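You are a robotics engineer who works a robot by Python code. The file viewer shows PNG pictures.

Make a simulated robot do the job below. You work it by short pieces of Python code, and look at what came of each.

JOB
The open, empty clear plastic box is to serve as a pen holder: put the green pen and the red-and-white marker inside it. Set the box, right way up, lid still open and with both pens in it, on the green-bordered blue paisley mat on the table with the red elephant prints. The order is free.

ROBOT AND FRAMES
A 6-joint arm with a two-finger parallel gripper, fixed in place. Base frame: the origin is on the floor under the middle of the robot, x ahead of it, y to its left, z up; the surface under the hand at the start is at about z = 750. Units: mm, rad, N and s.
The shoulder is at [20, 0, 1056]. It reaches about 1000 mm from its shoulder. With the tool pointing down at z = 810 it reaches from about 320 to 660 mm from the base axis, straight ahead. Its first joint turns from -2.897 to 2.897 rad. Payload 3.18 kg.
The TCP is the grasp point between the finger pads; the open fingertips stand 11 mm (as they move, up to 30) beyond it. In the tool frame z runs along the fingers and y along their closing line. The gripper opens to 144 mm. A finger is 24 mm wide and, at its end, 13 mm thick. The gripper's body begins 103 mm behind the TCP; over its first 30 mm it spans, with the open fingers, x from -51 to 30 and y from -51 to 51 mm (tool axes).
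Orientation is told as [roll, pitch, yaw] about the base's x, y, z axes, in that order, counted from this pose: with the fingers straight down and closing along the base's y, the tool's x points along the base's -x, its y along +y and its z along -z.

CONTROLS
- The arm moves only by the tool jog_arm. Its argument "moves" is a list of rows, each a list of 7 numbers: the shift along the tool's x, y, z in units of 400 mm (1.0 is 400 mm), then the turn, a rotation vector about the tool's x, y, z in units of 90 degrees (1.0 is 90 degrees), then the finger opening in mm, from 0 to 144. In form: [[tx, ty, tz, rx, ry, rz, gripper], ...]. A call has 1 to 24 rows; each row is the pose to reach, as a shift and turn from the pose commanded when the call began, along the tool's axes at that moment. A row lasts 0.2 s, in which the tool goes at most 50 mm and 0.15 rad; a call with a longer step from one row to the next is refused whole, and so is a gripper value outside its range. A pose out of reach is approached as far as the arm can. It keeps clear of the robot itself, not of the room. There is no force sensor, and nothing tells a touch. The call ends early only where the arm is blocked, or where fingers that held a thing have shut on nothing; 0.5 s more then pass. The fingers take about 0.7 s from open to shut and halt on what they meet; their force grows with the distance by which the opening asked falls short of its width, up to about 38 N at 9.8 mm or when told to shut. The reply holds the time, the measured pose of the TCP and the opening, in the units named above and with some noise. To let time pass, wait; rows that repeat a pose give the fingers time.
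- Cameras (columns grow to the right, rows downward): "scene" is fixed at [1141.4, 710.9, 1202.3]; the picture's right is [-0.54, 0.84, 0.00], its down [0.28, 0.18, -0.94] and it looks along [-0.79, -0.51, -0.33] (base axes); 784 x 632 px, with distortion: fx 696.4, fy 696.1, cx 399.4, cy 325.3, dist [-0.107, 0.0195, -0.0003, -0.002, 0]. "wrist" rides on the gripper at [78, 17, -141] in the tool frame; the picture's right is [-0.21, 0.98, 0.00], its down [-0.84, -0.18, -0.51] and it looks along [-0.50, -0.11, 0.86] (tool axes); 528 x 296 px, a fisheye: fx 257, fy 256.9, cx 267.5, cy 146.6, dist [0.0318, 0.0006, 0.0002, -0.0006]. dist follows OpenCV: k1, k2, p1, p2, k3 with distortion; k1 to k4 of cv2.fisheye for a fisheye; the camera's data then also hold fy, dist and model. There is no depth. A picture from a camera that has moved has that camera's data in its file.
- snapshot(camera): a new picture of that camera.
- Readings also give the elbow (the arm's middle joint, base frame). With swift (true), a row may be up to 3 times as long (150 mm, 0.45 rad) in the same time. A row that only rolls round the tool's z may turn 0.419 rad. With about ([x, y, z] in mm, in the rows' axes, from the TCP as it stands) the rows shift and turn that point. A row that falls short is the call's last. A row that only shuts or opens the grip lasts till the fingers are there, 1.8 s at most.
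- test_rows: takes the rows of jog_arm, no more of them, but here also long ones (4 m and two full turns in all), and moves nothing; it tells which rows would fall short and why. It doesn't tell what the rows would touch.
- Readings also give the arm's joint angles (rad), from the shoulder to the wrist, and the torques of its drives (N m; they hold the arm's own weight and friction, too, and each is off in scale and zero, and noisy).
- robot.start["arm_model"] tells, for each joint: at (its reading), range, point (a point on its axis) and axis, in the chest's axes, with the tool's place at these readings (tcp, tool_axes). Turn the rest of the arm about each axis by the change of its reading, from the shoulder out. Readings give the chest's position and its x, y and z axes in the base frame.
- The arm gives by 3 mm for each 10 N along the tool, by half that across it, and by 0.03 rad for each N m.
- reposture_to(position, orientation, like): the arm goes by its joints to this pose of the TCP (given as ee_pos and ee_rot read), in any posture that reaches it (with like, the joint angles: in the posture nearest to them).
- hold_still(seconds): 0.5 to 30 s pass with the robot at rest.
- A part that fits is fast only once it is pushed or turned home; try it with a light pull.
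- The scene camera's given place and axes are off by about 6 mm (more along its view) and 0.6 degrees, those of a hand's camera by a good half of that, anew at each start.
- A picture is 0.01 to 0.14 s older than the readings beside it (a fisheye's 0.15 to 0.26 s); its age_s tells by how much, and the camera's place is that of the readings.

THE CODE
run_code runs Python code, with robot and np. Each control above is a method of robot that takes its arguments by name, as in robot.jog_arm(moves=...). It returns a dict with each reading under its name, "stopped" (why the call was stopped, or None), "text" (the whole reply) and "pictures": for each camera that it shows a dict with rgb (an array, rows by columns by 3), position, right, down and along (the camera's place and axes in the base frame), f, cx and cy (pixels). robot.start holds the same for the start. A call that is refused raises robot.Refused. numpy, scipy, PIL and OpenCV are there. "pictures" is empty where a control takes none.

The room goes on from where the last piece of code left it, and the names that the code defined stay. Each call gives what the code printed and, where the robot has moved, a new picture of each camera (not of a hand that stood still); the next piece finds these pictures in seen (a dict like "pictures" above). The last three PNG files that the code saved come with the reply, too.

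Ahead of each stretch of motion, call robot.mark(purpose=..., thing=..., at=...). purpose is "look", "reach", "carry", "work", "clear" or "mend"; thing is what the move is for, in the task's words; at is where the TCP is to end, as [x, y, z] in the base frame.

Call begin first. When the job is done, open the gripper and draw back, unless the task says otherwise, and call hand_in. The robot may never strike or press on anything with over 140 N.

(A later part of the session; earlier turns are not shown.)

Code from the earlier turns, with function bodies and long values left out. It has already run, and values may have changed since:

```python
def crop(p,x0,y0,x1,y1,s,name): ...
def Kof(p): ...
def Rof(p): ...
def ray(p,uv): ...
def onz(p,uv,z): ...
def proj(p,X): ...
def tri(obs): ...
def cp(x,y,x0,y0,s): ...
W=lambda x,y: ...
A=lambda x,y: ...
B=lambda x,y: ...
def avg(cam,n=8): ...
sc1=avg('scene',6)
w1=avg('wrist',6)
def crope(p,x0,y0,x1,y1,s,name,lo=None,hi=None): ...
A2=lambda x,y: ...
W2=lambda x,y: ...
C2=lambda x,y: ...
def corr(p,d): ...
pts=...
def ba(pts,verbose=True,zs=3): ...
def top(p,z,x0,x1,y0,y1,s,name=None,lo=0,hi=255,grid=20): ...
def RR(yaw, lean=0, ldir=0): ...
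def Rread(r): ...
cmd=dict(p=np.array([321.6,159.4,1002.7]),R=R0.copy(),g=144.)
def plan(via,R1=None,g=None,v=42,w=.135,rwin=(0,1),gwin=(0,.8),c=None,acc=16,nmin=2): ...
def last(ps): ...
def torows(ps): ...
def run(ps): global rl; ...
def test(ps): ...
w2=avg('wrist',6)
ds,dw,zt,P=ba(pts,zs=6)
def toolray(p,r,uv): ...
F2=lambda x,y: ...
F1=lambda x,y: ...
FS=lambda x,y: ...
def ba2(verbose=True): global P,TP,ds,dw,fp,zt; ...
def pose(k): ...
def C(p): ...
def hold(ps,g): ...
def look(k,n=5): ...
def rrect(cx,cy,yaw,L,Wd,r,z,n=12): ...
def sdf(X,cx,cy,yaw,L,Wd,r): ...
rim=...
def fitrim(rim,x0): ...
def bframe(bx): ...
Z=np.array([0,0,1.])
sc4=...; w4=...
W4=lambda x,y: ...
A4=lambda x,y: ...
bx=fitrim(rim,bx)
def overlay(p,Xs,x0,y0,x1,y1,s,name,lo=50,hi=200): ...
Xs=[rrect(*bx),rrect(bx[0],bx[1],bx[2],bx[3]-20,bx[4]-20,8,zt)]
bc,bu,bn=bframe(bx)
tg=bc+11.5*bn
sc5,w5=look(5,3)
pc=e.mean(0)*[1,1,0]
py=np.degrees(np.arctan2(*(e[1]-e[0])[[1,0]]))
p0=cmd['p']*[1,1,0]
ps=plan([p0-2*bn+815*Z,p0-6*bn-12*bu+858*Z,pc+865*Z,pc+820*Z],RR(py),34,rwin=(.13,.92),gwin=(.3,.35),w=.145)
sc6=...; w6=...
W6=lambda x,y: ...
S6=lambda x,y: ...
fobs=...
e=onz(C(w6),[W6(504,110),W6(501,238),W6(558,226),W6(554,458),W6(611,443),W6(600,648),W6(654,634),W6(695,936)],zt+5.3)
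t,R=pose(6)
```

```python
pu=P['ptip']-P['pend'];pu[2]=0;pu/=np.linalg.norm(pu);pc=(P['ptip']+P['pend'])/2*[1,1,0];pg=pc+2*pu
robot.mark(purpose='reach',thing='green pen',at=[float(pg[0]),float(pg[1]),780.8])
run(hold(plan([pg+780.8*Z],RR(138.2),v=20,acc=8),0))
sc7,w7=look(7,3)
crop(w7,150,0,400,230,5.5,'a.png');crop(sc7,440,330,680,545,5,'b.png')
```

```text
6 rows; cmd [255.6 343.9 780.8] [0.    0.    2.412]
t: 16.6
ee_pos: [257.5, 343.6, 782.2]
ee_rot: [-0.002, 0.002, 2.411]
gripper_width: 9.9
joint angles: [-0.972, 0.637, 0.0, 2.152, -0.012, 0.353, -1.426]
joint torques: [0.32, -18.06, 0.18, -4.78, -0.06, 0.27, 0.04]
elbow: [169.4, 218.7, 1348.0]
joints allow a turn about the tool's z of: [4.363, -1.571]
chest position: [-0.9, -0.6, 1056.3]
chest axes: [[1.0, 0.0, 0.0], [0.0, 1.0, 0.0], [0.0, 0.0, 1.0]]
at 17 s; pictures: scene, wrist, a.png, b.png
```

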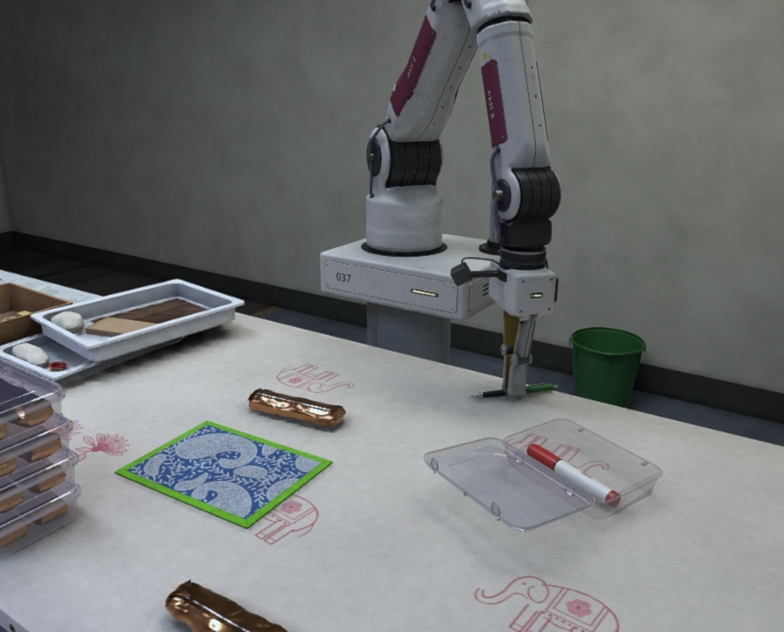

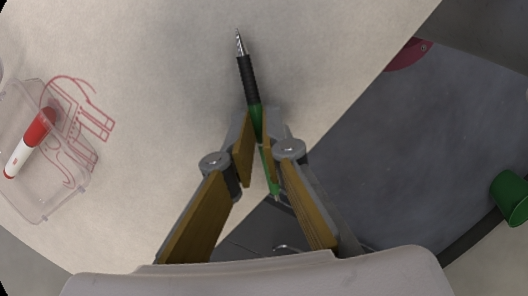

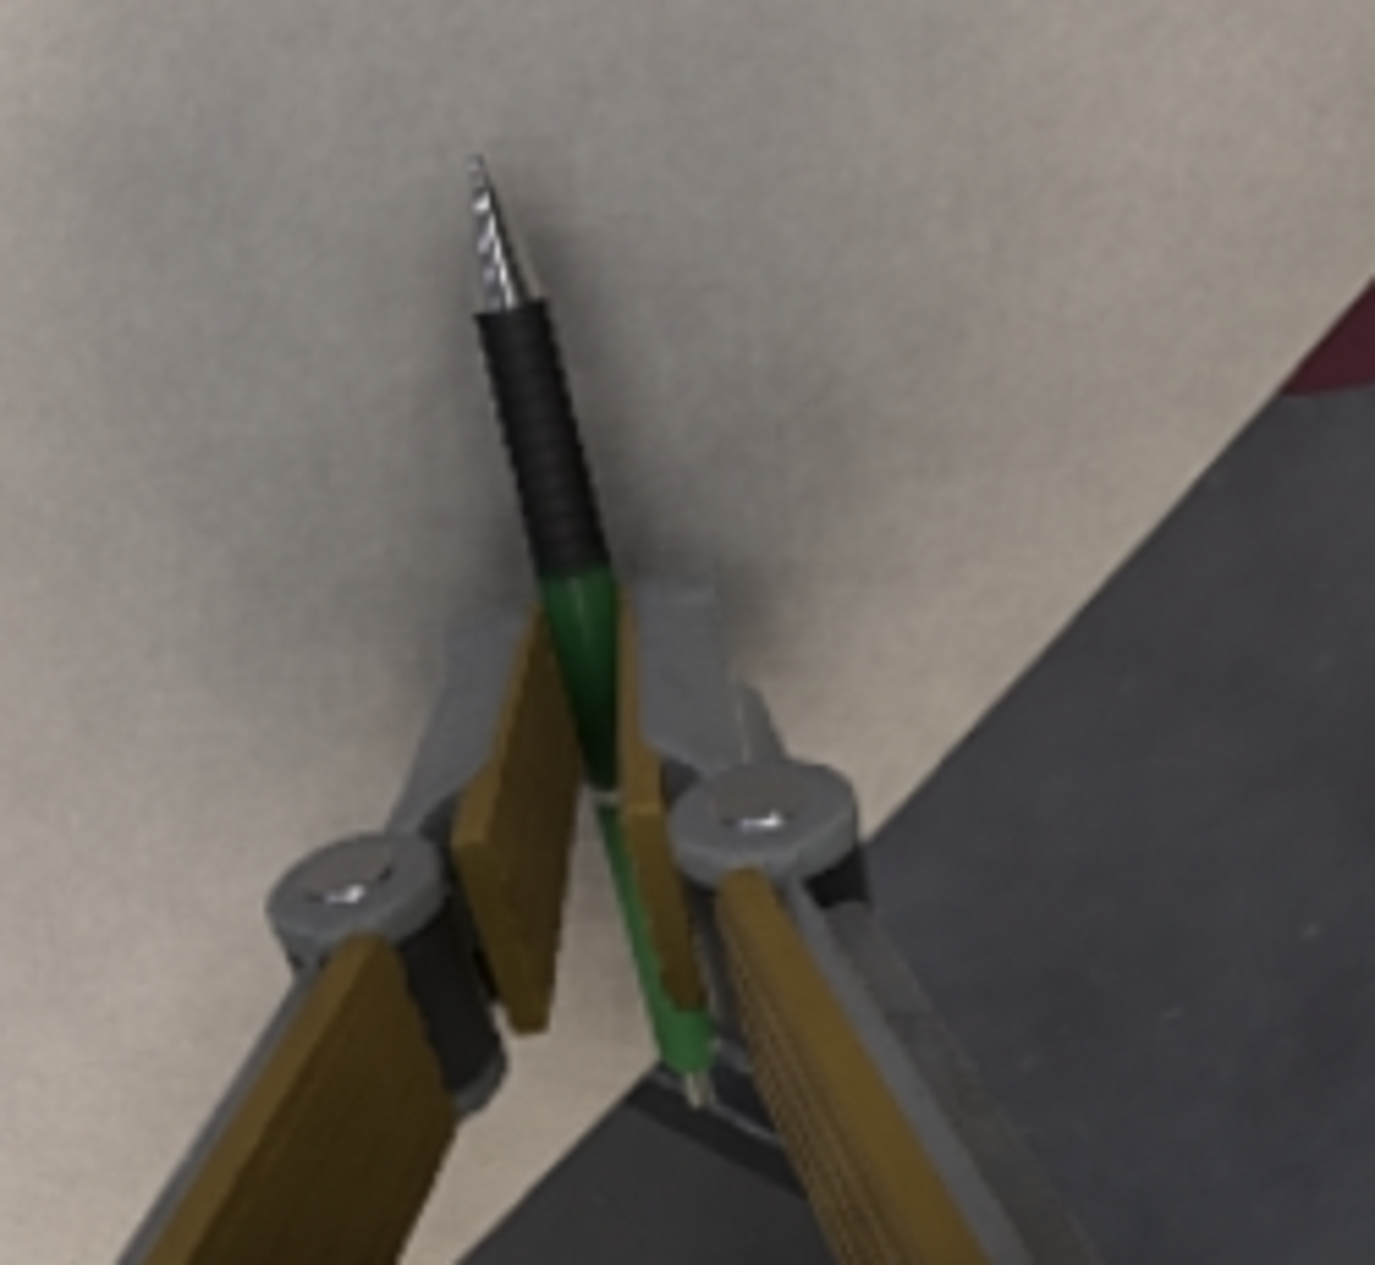

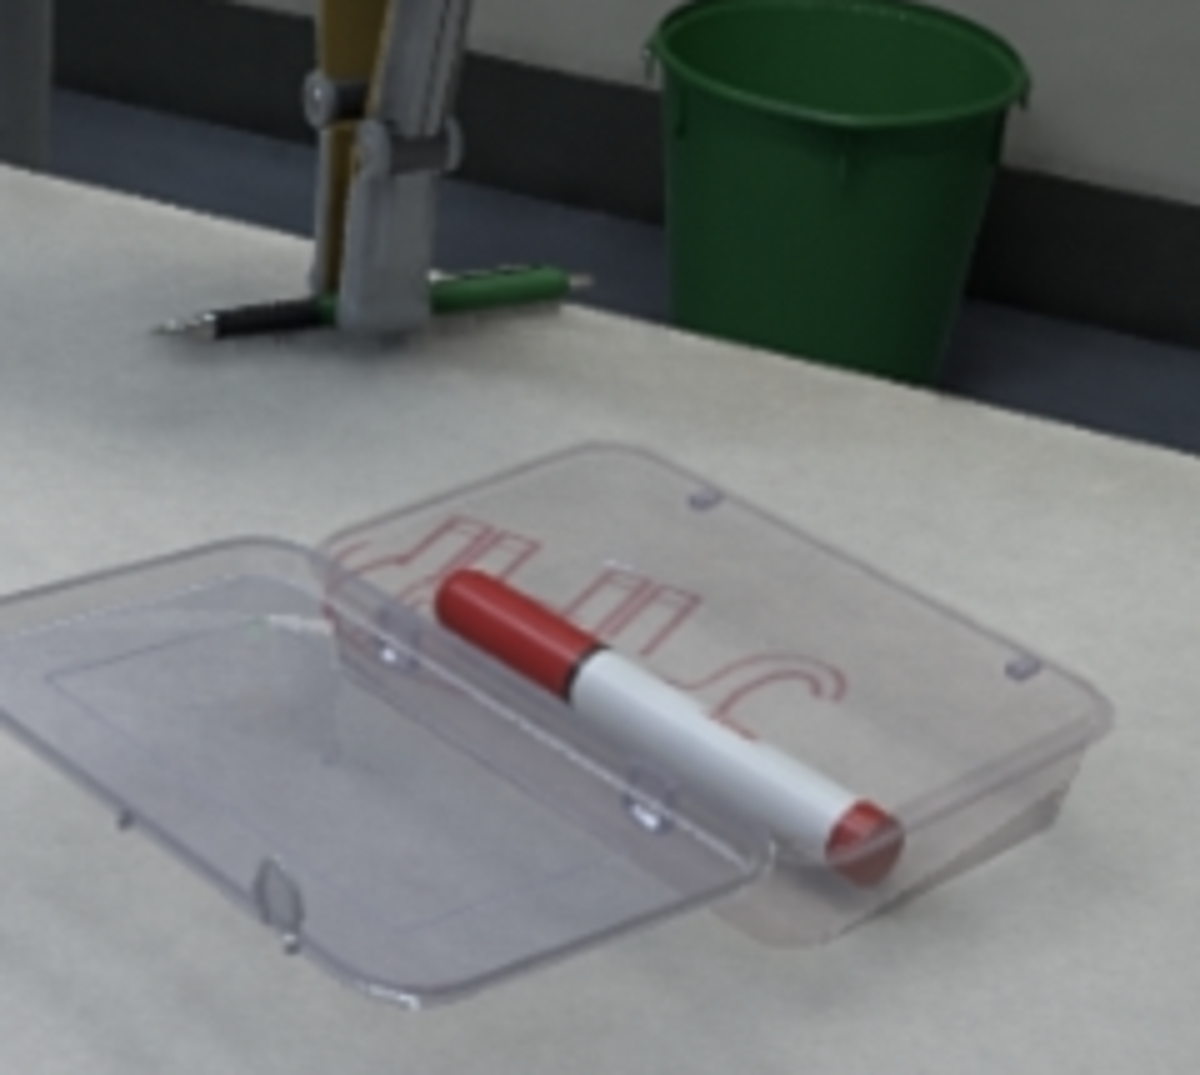

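```python
t,R=pose(7);e=(onz(C(w7),[W6(474,144),W6(701,1106)],zt+5.3)-t)@R;print(e);pofs=e.mean(0)
m=[tri([(C(sc6),S6(866,843)),(C(w5),W4(794,891))])[0]];print([((x-bc)@bu,(x-bc)@bn,x[2]) for x in m])
Rp=RR(bx[2],4,bx[2]-90);tg=(bc-19*bn-Rp@pofs)*[1,1,0];print(tg)
p0=cmd['p']*[1,1,0]
ps=plan([p0+862*Z,tg-20*bu-10*bn+858*Z,tg+824*Z],Rp,rwin=(.08,.88),w=.14)
t=robot.test_rows(moves=torows(ps))['text'];print(t)
if 'every row' in t:
    robot.mark(purpose='carry',thing='green pen',at=[float(tg[0]),float(tg[1]),785])
    run(ps);sc8,w8=look(8)
    overlay(w8,Xs,150,0,400,230,5.5,'a.png',30,200);overlay(sc8,Xs,480,385,680,535,7,'b.png',30,200)
```

```text
[[ 69.821   0.833  27.582]
 [-76.06   -1.198  27.294]]
[(np.float64(66.4737639407267), np.float64(12.88712974793292), np.float64(763.0))]
[407.37  509.083   0.   ]
every row is in reach
13 rows; cmd [407.4 509.1 824. ] [-0.07   0.     1.156]
t: 19.7
ee_pos: [407.4, 509.0, 824.9]
ee_rot: [-0.068, 0.001, 1.158]
gripper_width: 9.9
joint angles: [-0.948, 0.941, 0.0, 1.258, -0.084, 0.932, -0.161]
joint torques: [0.13, -25.63, 0.33, -8.25, -0.23, 0.2, 0.09]
elbow: [218.6, 277.1, 1258.4]
joints allow a turn about the tool's z of: [3.142, -2.793]
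chest position: [-0.9, -0.6, 1056.3]
chest axes: [[1.0, 0.0, 0.0], [0.0, 1.0, 0.0], [0.0, 0.0, 1.0]]
at 20 s; pictures: scene, wrist, a.png, b.png
```

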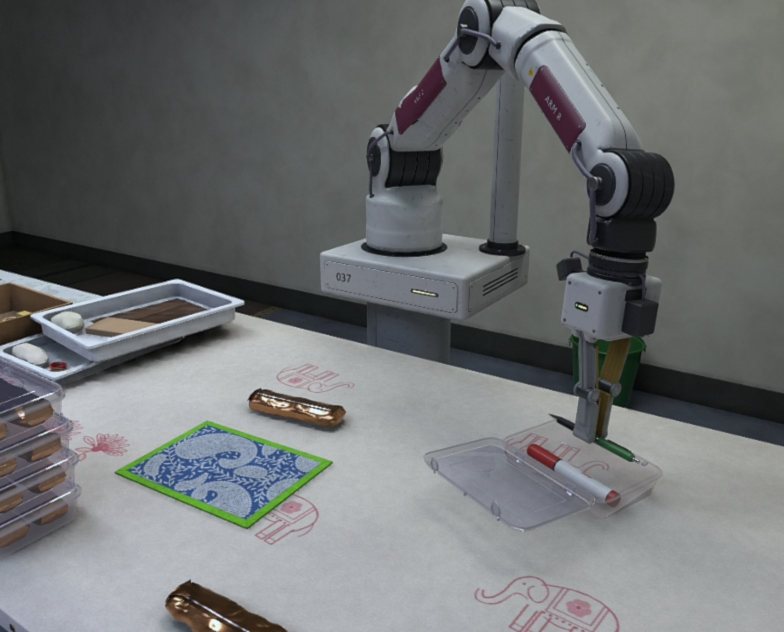

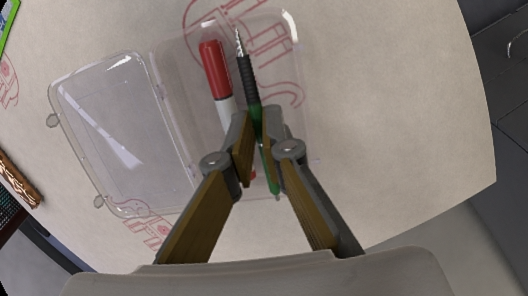

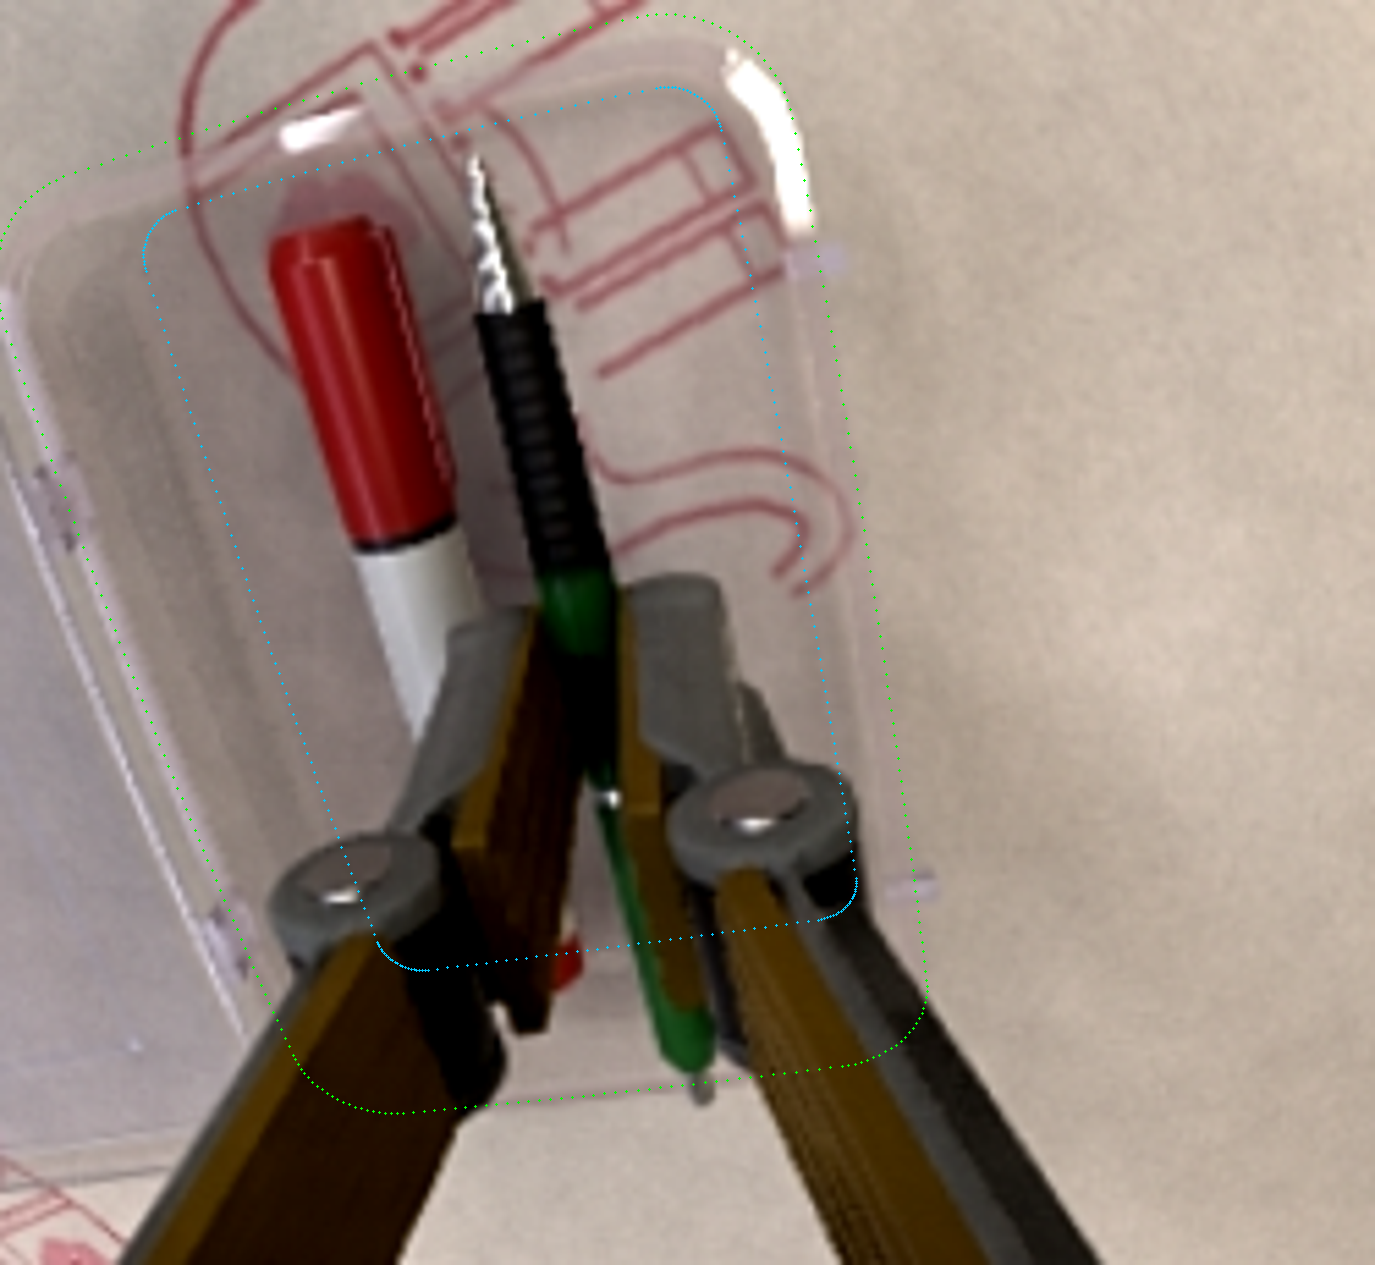

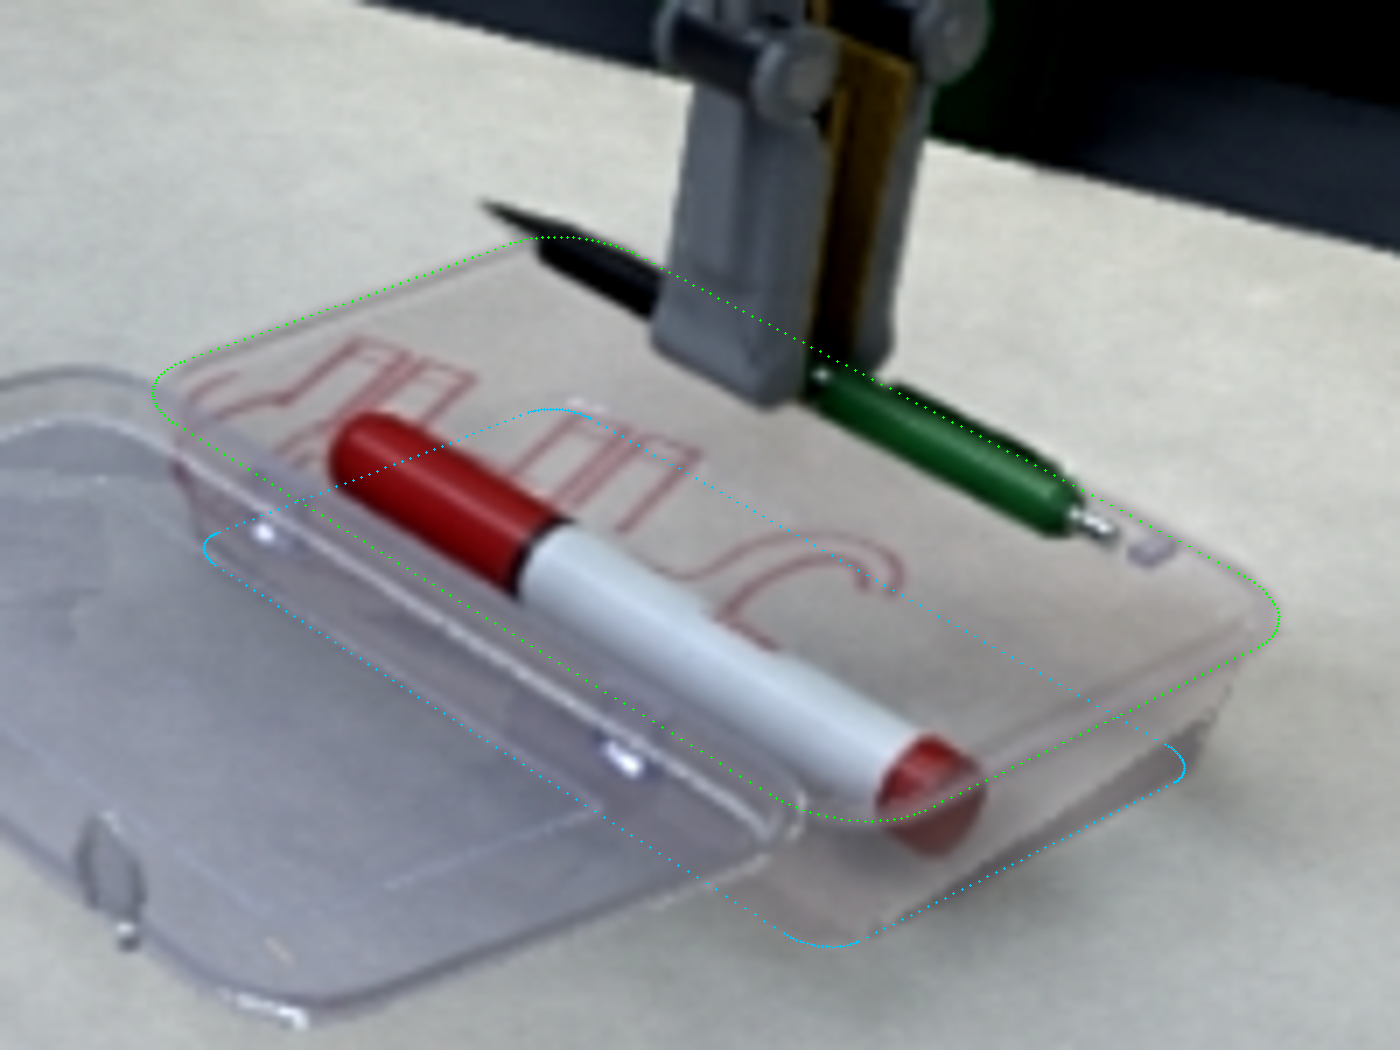

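```python
S8=lambda x,y:cp(x,y,480,385,7)
pts['nub1'][1].append((w8,W6(817,261)));pts['nub2'][1].append((w8,W6(915,887)))
pts['ptip8']=(None,[(sc8,S8(478,201)),(w8,W6(474,146))]);pts['pend8']=(None,[(sc8,S8(1112,535)),(w8,W6(703,1098))])
ba2(False)
rim.append((w8,[W6(*a) for a in [(50,200),(140,168),(560,55),(680,33),(760,55),(600,1092),(900,1045),(860,560)]]))
bx=fitrim(rim,bx);bc,bu,bn=bframe(bx)
inb=lambda x:np.array([(x-bc)@bu,(x-bc)@bn,x[2]])
for k in['ptip8','pend8','nub1','nub2','h1','h2']:print(k,inb(P[k]))
print(inb(pose(8)[0]),inb(cmd['p']))
print([inb(x) for x in onz(C(w8),[W6(357,558),W6(458,530),W6(483,610),W6(410,730)],762)])
print([inb(x) for x in onz(C(sc1),[A2(*a) for a in [(590,352),(800,495),(1080,676),(1130,688),(1185,676),(1300,612),(1440,542)]],zt)])
```

```text
ds [ 0.043  5.258  8.834 -0.006  0.001 -0.005] dw [ 6.199  0.867  0.796  0.003  0.    -0.003] z 749.3299738424078 fp [11.793 10.657 29.897  1.19   0.54 ] sd z 1.0360208000851185
[[ 0.172  0.024  0.303  0.     0.     0.001]
 [-0.014 -0.338 -0.281 -0.     0.    -0.002]
 [ 0.268  0.071  0.296  0.    -0.001  0.   ]
 [ 0.22   0.382 -0.203  0.    -0.    -0.   ]
 [ 0.159 -0.084  0.008  0.    -0.     0.   ]
 [-0.299  0.614  0.184  0.     0.     0.   ]
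 [ 0.    -0.    -0.    -0.     0.    -0.   ]
 [-0.574 -0.684 -0.184 -0.     0.     0.   ]]
[428.39  503.956  66.232 166.888 112.536  15.413 779.525] [-0.7  0.6  1.3  1.9  0.3 -0.9 -1.7 -1.1 -0.2  0.3  0.7  0.5 -0.1 -0.4 -1.  -0.8 -0.6 -0.6 -0.1  0.4  0.4  0.   0.  -0.4 -0.6 -0.1  0.8  0.2  0.4
 -0.1  0.5  1.5  1.3  0.9  1.1 -0.5 -0.4 -0.8 -0.6  1.1 -1.7 -0.4 -0.7]
ptip8 [-74.437 -20.397 798.043]
pend8 [ 67.759 -19.597 799.505]
nub1 [-49.928 -56.753 775.58 ]
nub2 [ 49.876 -56.87  775.321]
h1 [-39.195  58.573 777.532]
h2 [ 41.398  58.698 777.721]
[ -4.701 -21.492 824.716] [ -3.779 -21.304 824.   ]
[array([-16.218,  20.672, 762.   ]), array([-17.441,   3.598, 762.   ]), array([ -3.744,   3.195, 762.   ]), array([ 14.74 ,  20.899, 762.   ])]
[array([-71.407,  45.192, 749.33 ]), array([ -8.665,  46.85 , 749.33 ]), array([ 63.316,  46.666, 749.33 ]), array([ 71.041,  41.952, 749.33 ]), array([ 74.274,  30.865, 749.33 ]), array([ 72.977,  -2.534, 749.33 ]), array([ 73.167, -43.373, 749.33 ])]
at 20 s; pictures: none, as the robot has not moved
```

```python
tg=bc-1.4*bu-21.3*bn
robot.mark(purpose='carry',thing='green pen',at=[float(tg[0]),float(tg[1]),785])
run(hold(plan([tg+810*Z,tg+785*Z],v=18,acc=8),18))
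sc9,w9=look(9,8)
Xs=[rrect(*bx),rrect(bx[0],bx[1],bx[2],bx[3]-20,bx[4]-20,8,zt)]
crope(w9,150,0,400,230,5.5,'a.png',60,200);overlay(sc9,Xs,480,385,680,535,7,'b.png',30,200)
```

```text
6 rows; cmd [408.3 511.3 785. ] [-0.07   0.     1.156]
t: 21.4
ee_pos: [407.3, 510.2, 785.6]
ee_rot: [-0.071, 0.001, 1.157]
gripper_width: 18.0
joint angles: [-0.949, 1.007, 0.0, 1.25, -0.089, 0.874, -0.152]
joint torques: [0.43, -26.16, 0.38, -8.0, -0.14, 0.23, 0.03]
elbow: [222.3, 286.3, 1235.5]
joints allow a turn about the tool's z of: [3.142, -2.793]
chest position: [-0.9, -0.6, 1056.3]
chest axes: [[1.0, 0.0, 0.0], [0.0, 1.0, 0.0], [0.0, 0.0, 1.0]]
at 21 s; pictures: scene, wrist, a.png, b.png
```

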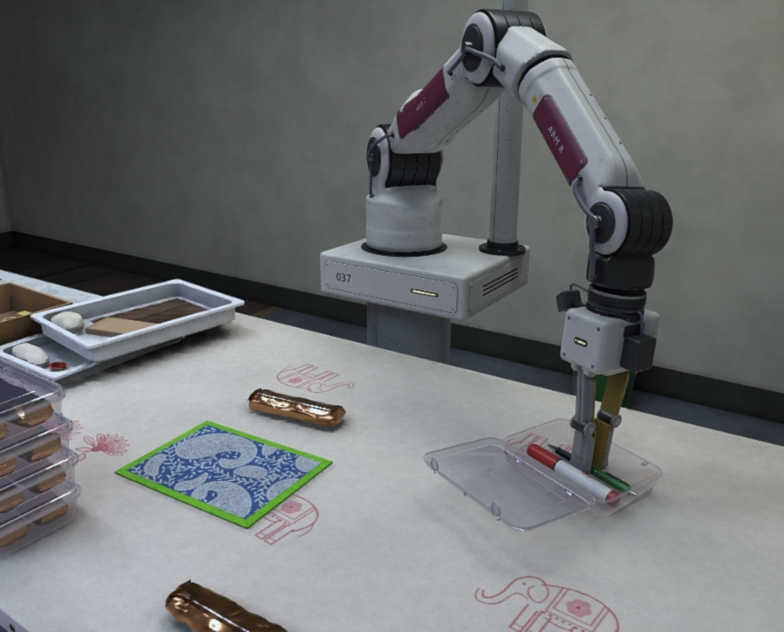

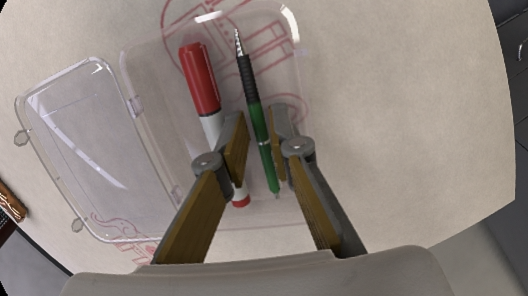

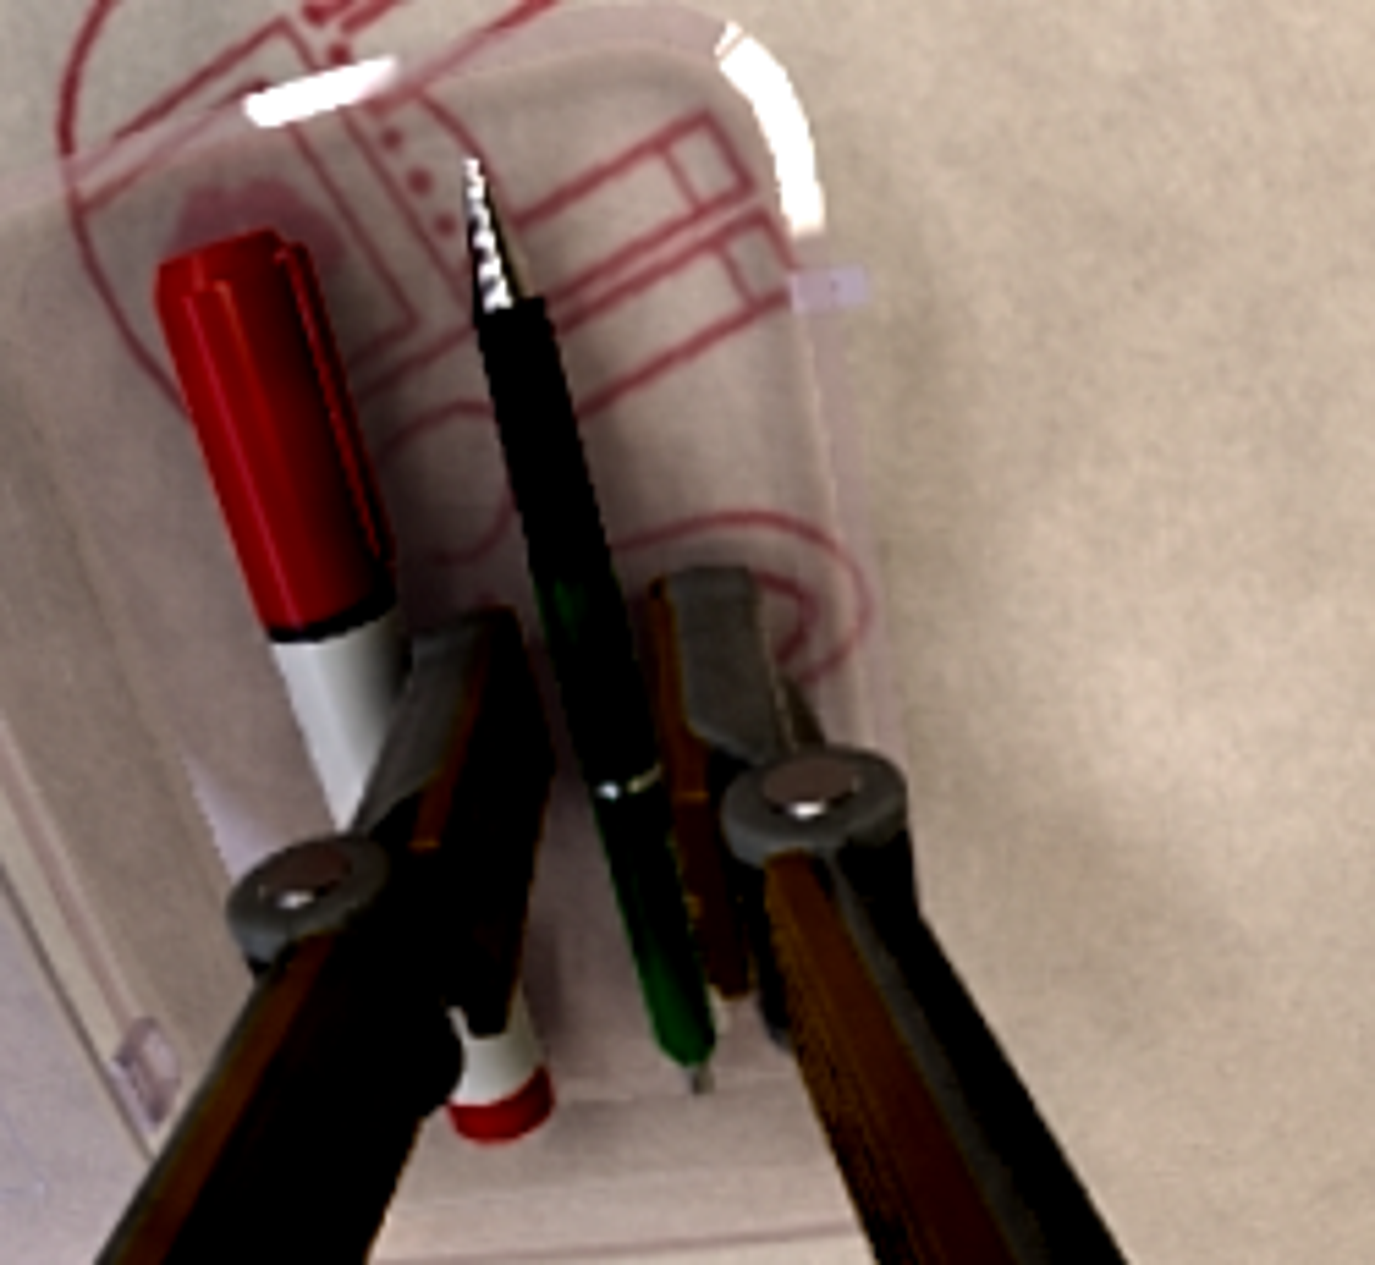

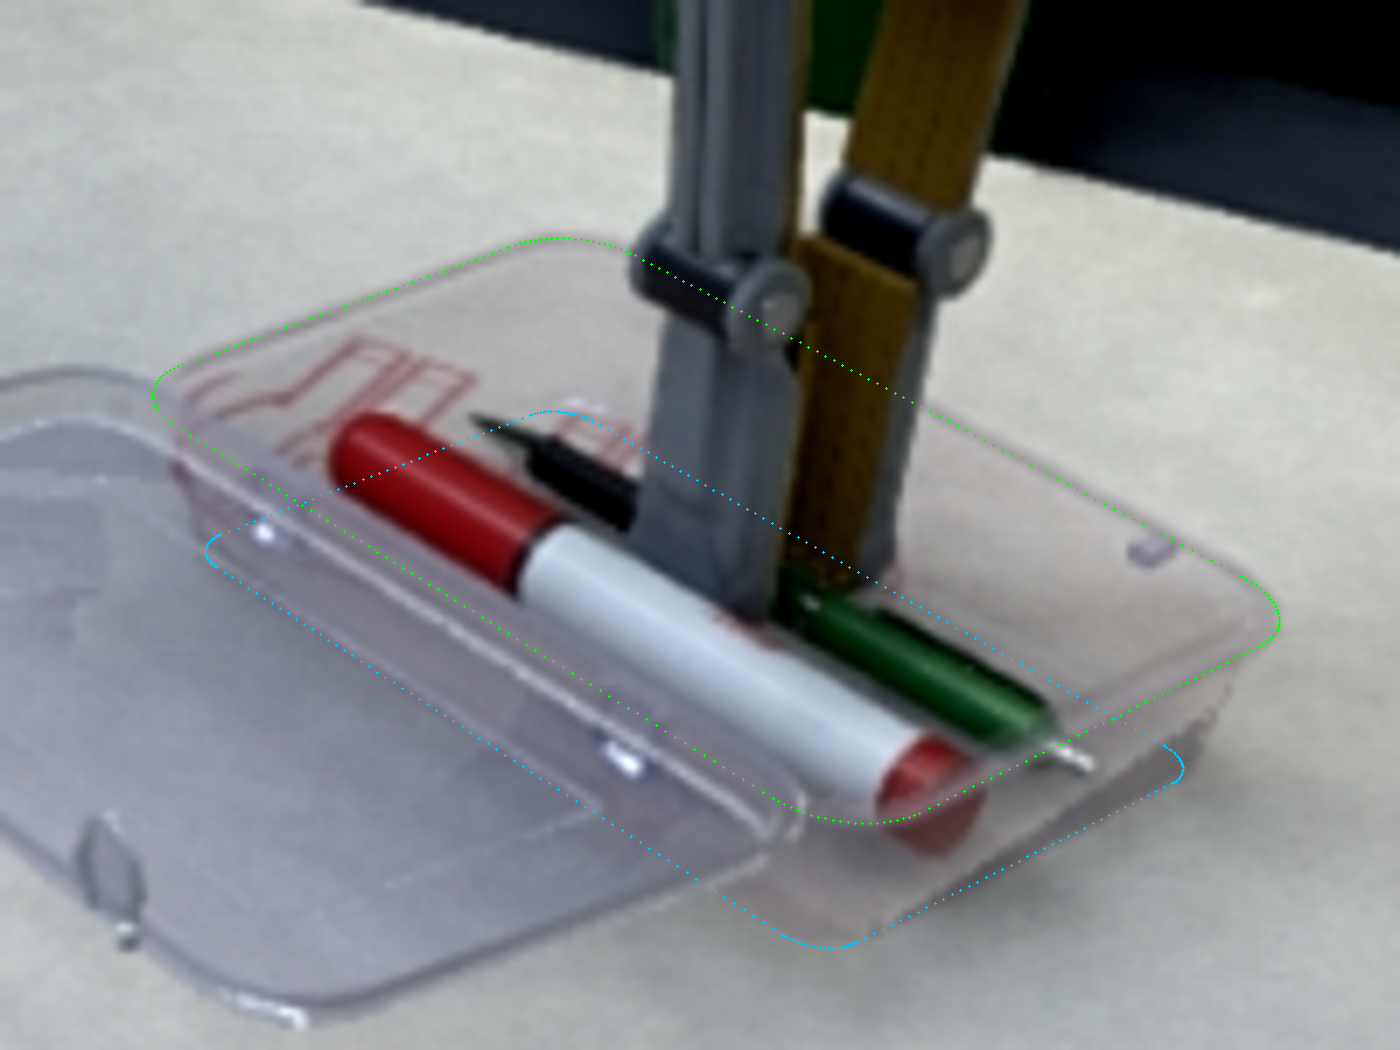

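```python
print('latch2',tri([(C(sc4),A4(513,865)),(C(w4),W4(88,867)),(C(w9),(77.5,226)),(C(w8),(98.5,202))]))
for n,o in [('latch2',[(C(sc4),A4(513,865)),(C(w4),W4(88,867)),(C(w9),(77.5,226))]),('latch1',[(C(sc4),A4(148,595)),(C(w9),(21,137)),(C(w4),(73,104))]),('mid',[(C(sc4),A4(330,772)),(C(w4),W4(17,660))]),('latch2tip',[(C(sc4),A4(508,818)),(C(w4),W4(66,878))])]:
    X,e=tri(o);print(n,inb(X),e)
print('flange',[inb(x) for x in onz(C(w9),[W6(812,400),W6(858,400),W6(850,700),W6(897,700)],779.5)])
mats=np.array([P['mat%d'%i] for i in(1,2,3,4)]);print(mats,mats.mean(0))
print('stack base',onz(C(sc1),[C2(305,700),C2(290,728),C2(150,795),C2(0,868)],zt))
crope(sc1,0,330,150,580,5,'a.png',20,200)
top(sc1,zt,500,950,-200,400,2,'b.png',grid=50);
crop(w4,0,0,130,296,4,'c.png')
```

```text
latch2 (array([609. , 479.7, 803.2]), [0.5, 0.7, 0.8, 0.7])
latch2 [ 50.492 175.331 803.3  ] [0.7, 0.5, 0.5]
latch1 [-51.009 174.357 802.6  ] [1.1, 1.1, 0.6]
mid [  0.738 172.766 792.6  ] [0.5, 0.5]
latch2tip [ 47.651 174.834 810.4  ] [0.9, 0.9]
flange [array([-40.314, -53.261, 779.5  ]), array([-39.515, -57.992, 779.5  ]), array([ -4.934, -51.929, 779.5  ]), array([ -4.044, -57.259, 779.5  ])]
[[567.711  30.839 751.457]
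 [556.774 239.784 751.298]
 [712.913 247.644 751.535]
 [723.94   39.038 751.371]] [640.334 139.326 751.415]
stack base [[801.985  76.342 749.33 ]
 [812.035  84.461 749.33 ]
 [851.161  80.658 749.33 ]
 [890.808  77.348 749.33 ]]
at 21 s; pictures: a.png, b.png, c.png
```

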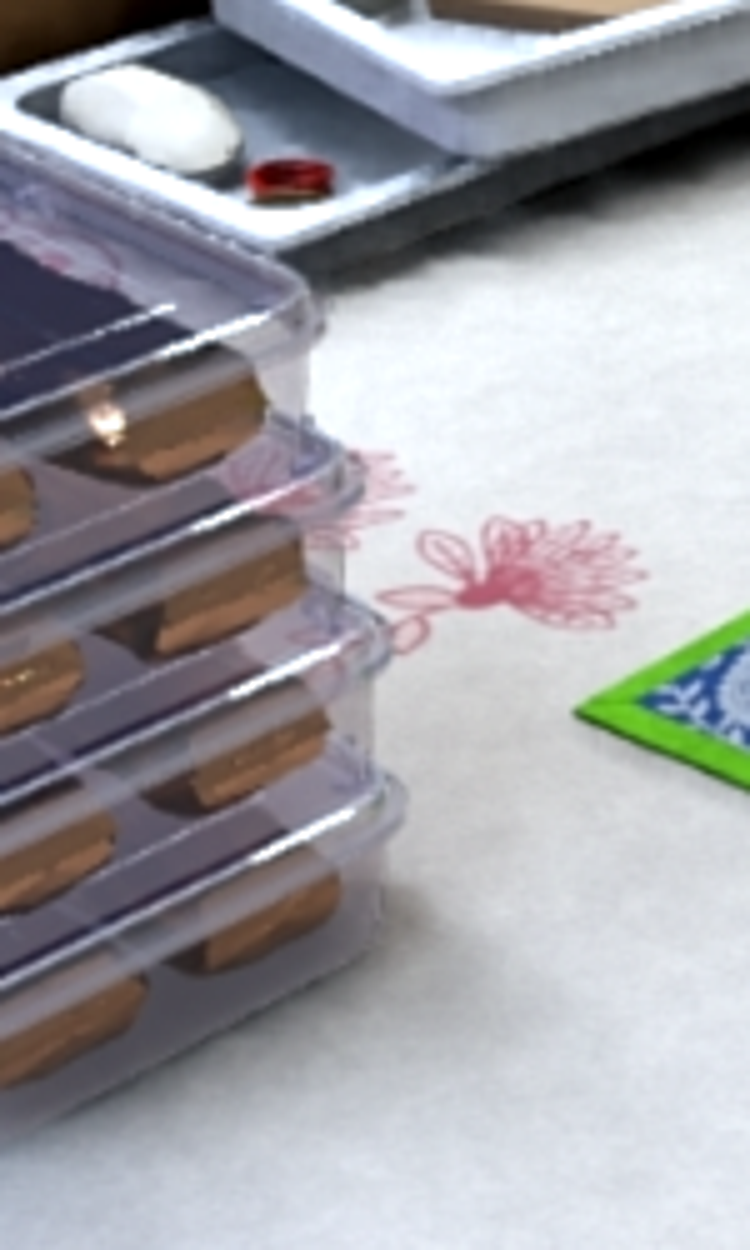

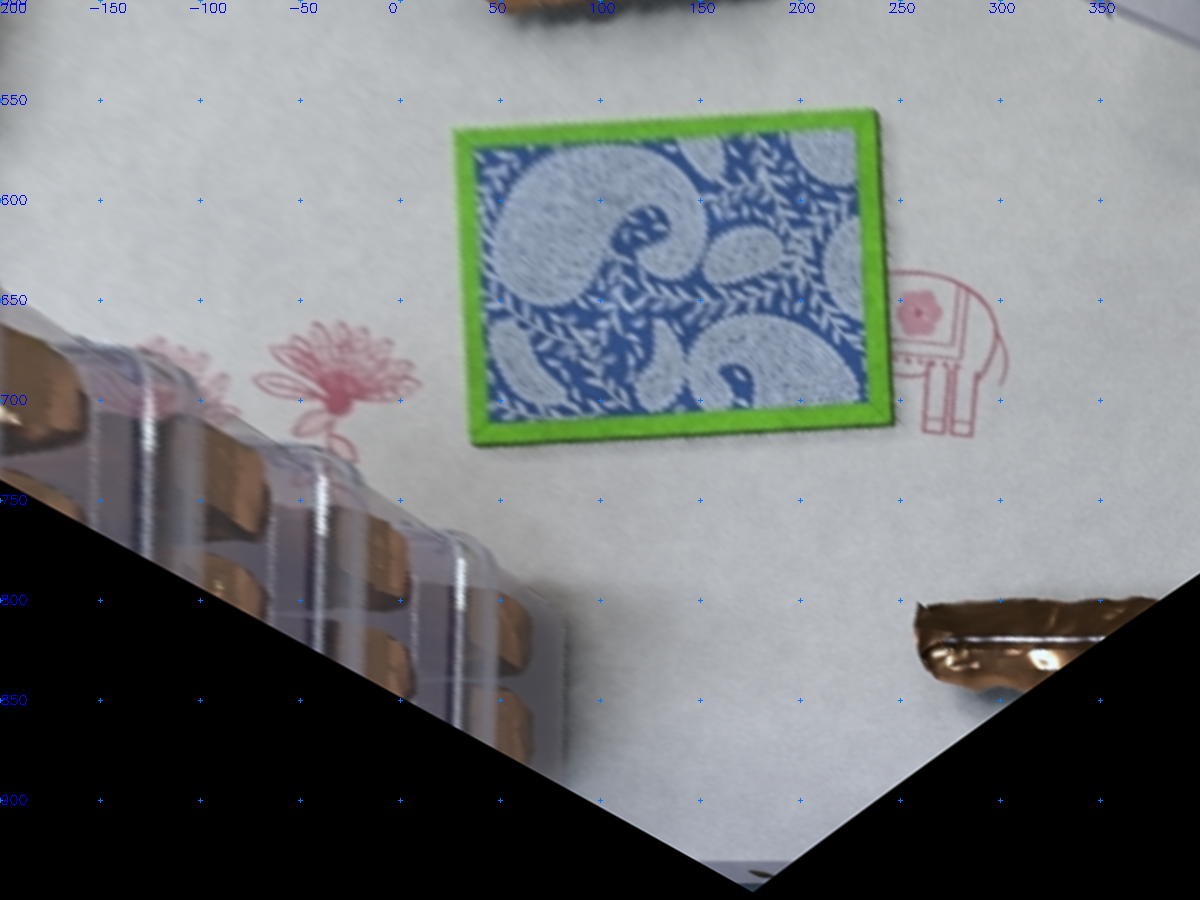

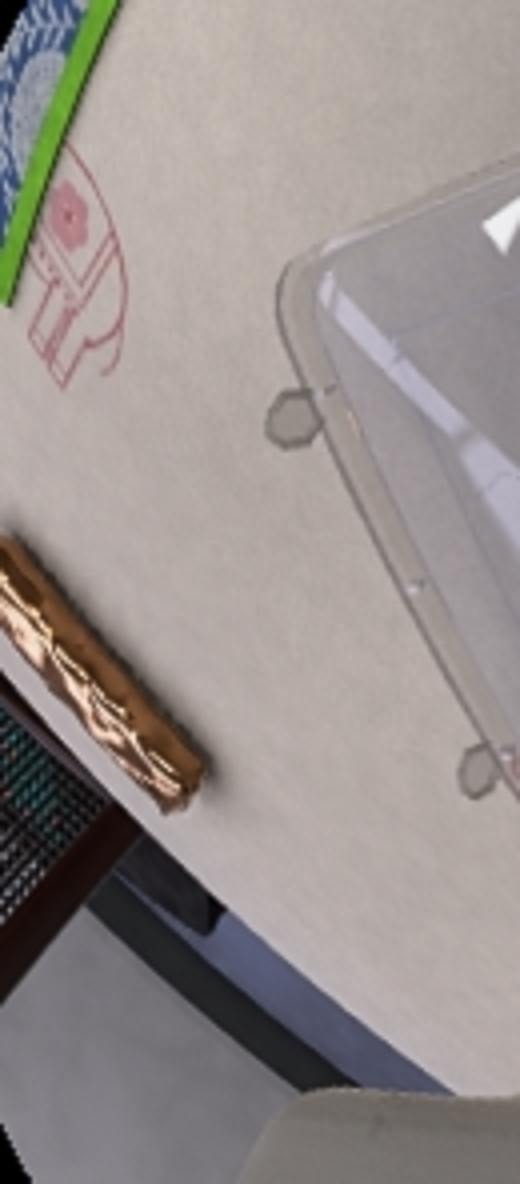

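```python
lean=16;Rg=RR(bx[2],lean,bx[2]-90);tz=Rg[:,2]
gp=bc-54.3*bn+779*Z-9.5*tz
p0=cmd['p']
ps=plan([p0+40*Z-2*bn,p0*[1,1,0]-25*bn+836*Z,gp+41*tz,gp],Rg,21,v=18,acc=9,rwin=(.15,.7),gwin=(.3,.32))
for x,R,g in ps:
    print(inb(x).round(1),g,[inb(x+R@np.array([0,y,30]))[1:].round(1).tolist() for y in(g/2+13,g/2,-g/2,-g/2-13)])
test(ps)
for z in(790,830,870,910):print(proj(C(sc1),[795,88,z]))
```

```text
[ -1.4 -21.5 789.2] 18.0 [[-41.4, 757.7], [-28.4, 758.6], [-10.5, 759.9], [2.5, 760.8]]
[ -1.4 -22.7 801.7] 18.0 [[-42.6, 770.3], [-29.6, 771.2], [-11.7, 772.4], [1.3, 773.3]]
[ -1.4 -26.4 818.7] 18.0 [[-45.4, 786.7], [-32.5, 787.9], [-14.5, 789.7], [-1.6, 790.9]]
[ -1.4 -37.2 831.1] 21.0 [[-56.0, 797.9], [-43.1, 799.9], [-22.3, 803.0], [-9.5, 805.0]]
[ -1.1 -44.8 816.8] 21.0 [[-61.5, 782.5], [-48.8, 785.2], [-28.2, 789.6], [-15.5, 792.3]]
[ -0.8 -45.9 799.4] 21.0 [[-60.9, 764.4], [-48.4, 767.7], [-28.1, 773.1], [-15.5, 776.5]]
[ -0.5 -46.1 782. ] 21.0 [[-60.4, 746.7], [-47.9, 750.3], [-27.7, 756.1], [-15.2, 759.7]]
[ -0.1 -51.4 772.3] 21.0 [[-65.7, 737.0], [-53.2, 740.6], [-33.0, 746.4], [-20.5, 749.9]]
[ -0.  -55.7 784.1] 21.0 [[-70.0, 748.8], [-57.6, 752.4], [-37.4, 758.2], [-24.9, 761.7]]
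[ -0.  -56.9 788.1] 21.0 [[-71.2, 752.8], [-58.7, 756.4], [-38.6, 762.2], [-26.1, 765.8]]
10 every row is in reach
[[ 81.455 483.24 ]]
[[ 75.193 450.39 ]]
[[ 68.832 416.123]]
[[ 62.386 380.403]]
at 21 s; pictures: scene, wrist
```

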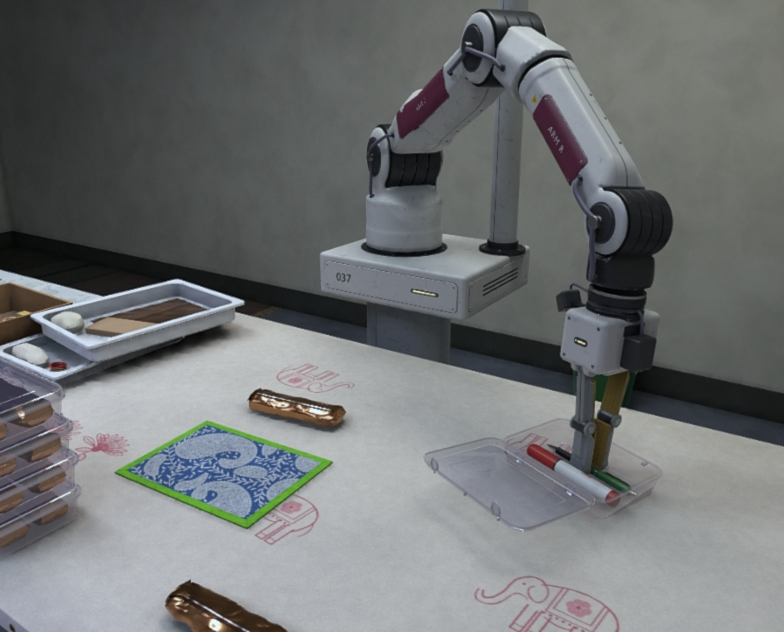

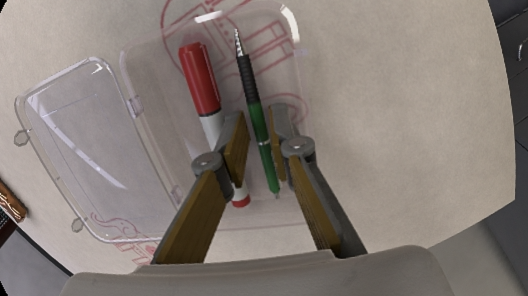

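```python
ps=plan([p0+40*Z-1*bn,p0*[1,1,0]-25*bn+836*Z,gp-41*tz,gp],Rg,21,v=18,acc=9,rwin=(.15,.7),gwin=(.3,.32))
for x,R,g in ps:
    print(inb(x).round(1),g,[inb(x+R@np.array([0,y,30]))[1:].round(1).tolist() for y in(g/2+13,g/2,-g/2,-g/2-13)])
test(ps)
```

```text
[ -1.4 -21.4 789.1] 18.0 [[-41.3, 757.7], [-28.3, 758.6], [-10.4, 759.8], [2.6, 760.7]]
[ -1.4 -22.3 801.4] 18.0 [[-42.2, 770.0], [-29.2, 770.9], [-11.3, 772.1], [1.7, 773.0]]
[ -1.4 -25.6 818.3] 18.0 [[-44.2, 786.0], [-31.3, 787.5], [-13.4, 789.4], [-0.5, 790.9]]
[ -1.4 -36.  831.2] 21.0 [[-53.8, 797.6], [-41.1, 799.8], [-20.4, 803.5], [-7.6, 805.8]]
[ -1.  -52.8 833.1] 21.0 [[-68.5, 798.3], [-55.9, 801.4], [-35.5, 806.4], [-22.8, 809.5]]
[ -0.2 -62.6 821.2] 21.0 [[-76.9, 785.9], [-64.4, 789.4], [-44.2, 795.2], [-31.7, 798.8]]
[ -0.  -60.9 804.1] 21.0 [[-75.2, 768.8], [-62.7, 772.4], [-42.5, 778.2], [-30.0, 781.8]]
[ -0.  -58.  792.1] 21.0 [[-72.3, 756.8], [-59.8, 760.4], [-39.7, 766.2], [-27.2, 769.7]]
[ -0.  -56.9 788.1] 21.0 [[-71.2, 752.8], [-58.7, 756.4], [-38.6, 762.2], [-26.1, 765.8]]
9 every row is in reach
at 21 s; pictures: scene, wrist
```

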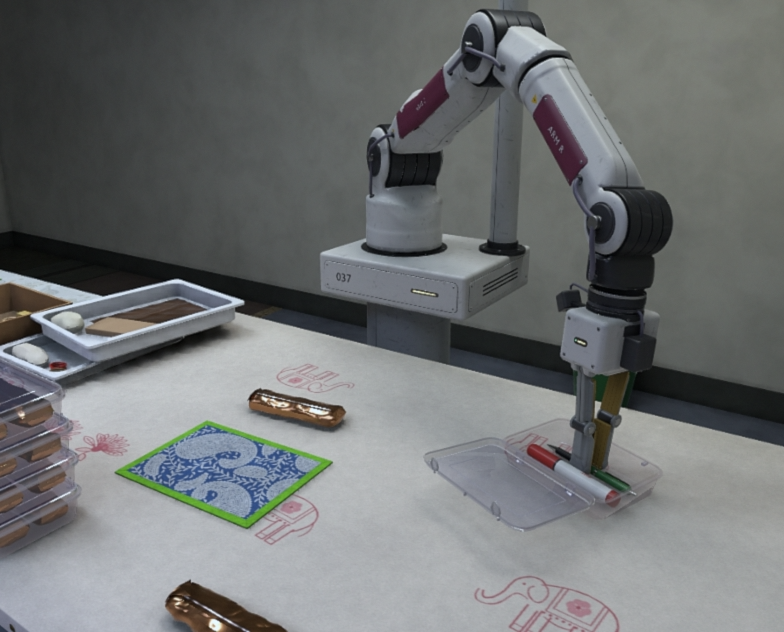

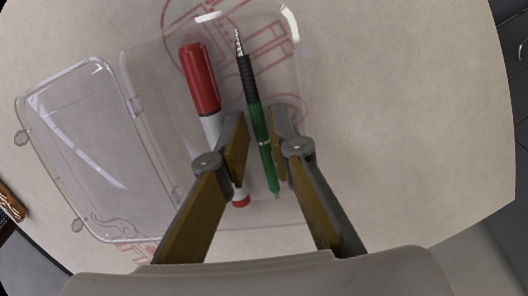

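```python
ps=plan([p0+36*Z-2*bn,p0*[1,1,0]-27*bn+833*Z,gp-41*tz-3*bn,gp],Rg,21,v=15,acc=9,rwin=(.15,.65),gwin=(.25,.27))
robot.mark(purpose='reach',thing='clear plastic box',at=[float(a) for a in gp])
run(ps);sc10,w10=look(10,5)
print(inb(np.array(rl['ee_pos'])))
overlay(w10,Xs,100,0,400,250,5,'a.png',40,200);overlay(sc10,Xs,480,385,700,535,7,'b.png',30,200)
```

```text
10 rows; cmd [376.3 526.9 788.1] [-0.279  0.     1.156]
t: 24.0
ee_pos: [375.1, 528.1, 789.1]
ee_rot: [-0.278, -0.001, 1.158]
gripper_width: 20.7
joint angles: [-1.093, 0.991, 0.0, 1.306, -0.372, 0.862, 0.18]
joint torques: [0.18, -25.01, 0.28, -8.33, -0.31, 0.4, 0.02]
elbow: [181.9, 310.3, 1238.2]
joints allow a turn about the tool's z of: [2.793, -3.142]
chest position: [-0.9, -0.6, 1056.3]
chest axes: [[1.0, 0.0, 0.0], [0.0, 1.0, 0.0], [0.0, 0.0, 1.0]]
[  0.619 -58.501 789.1  ]
at 24 s; pictures: scene, wrist, a.png, b.png
```

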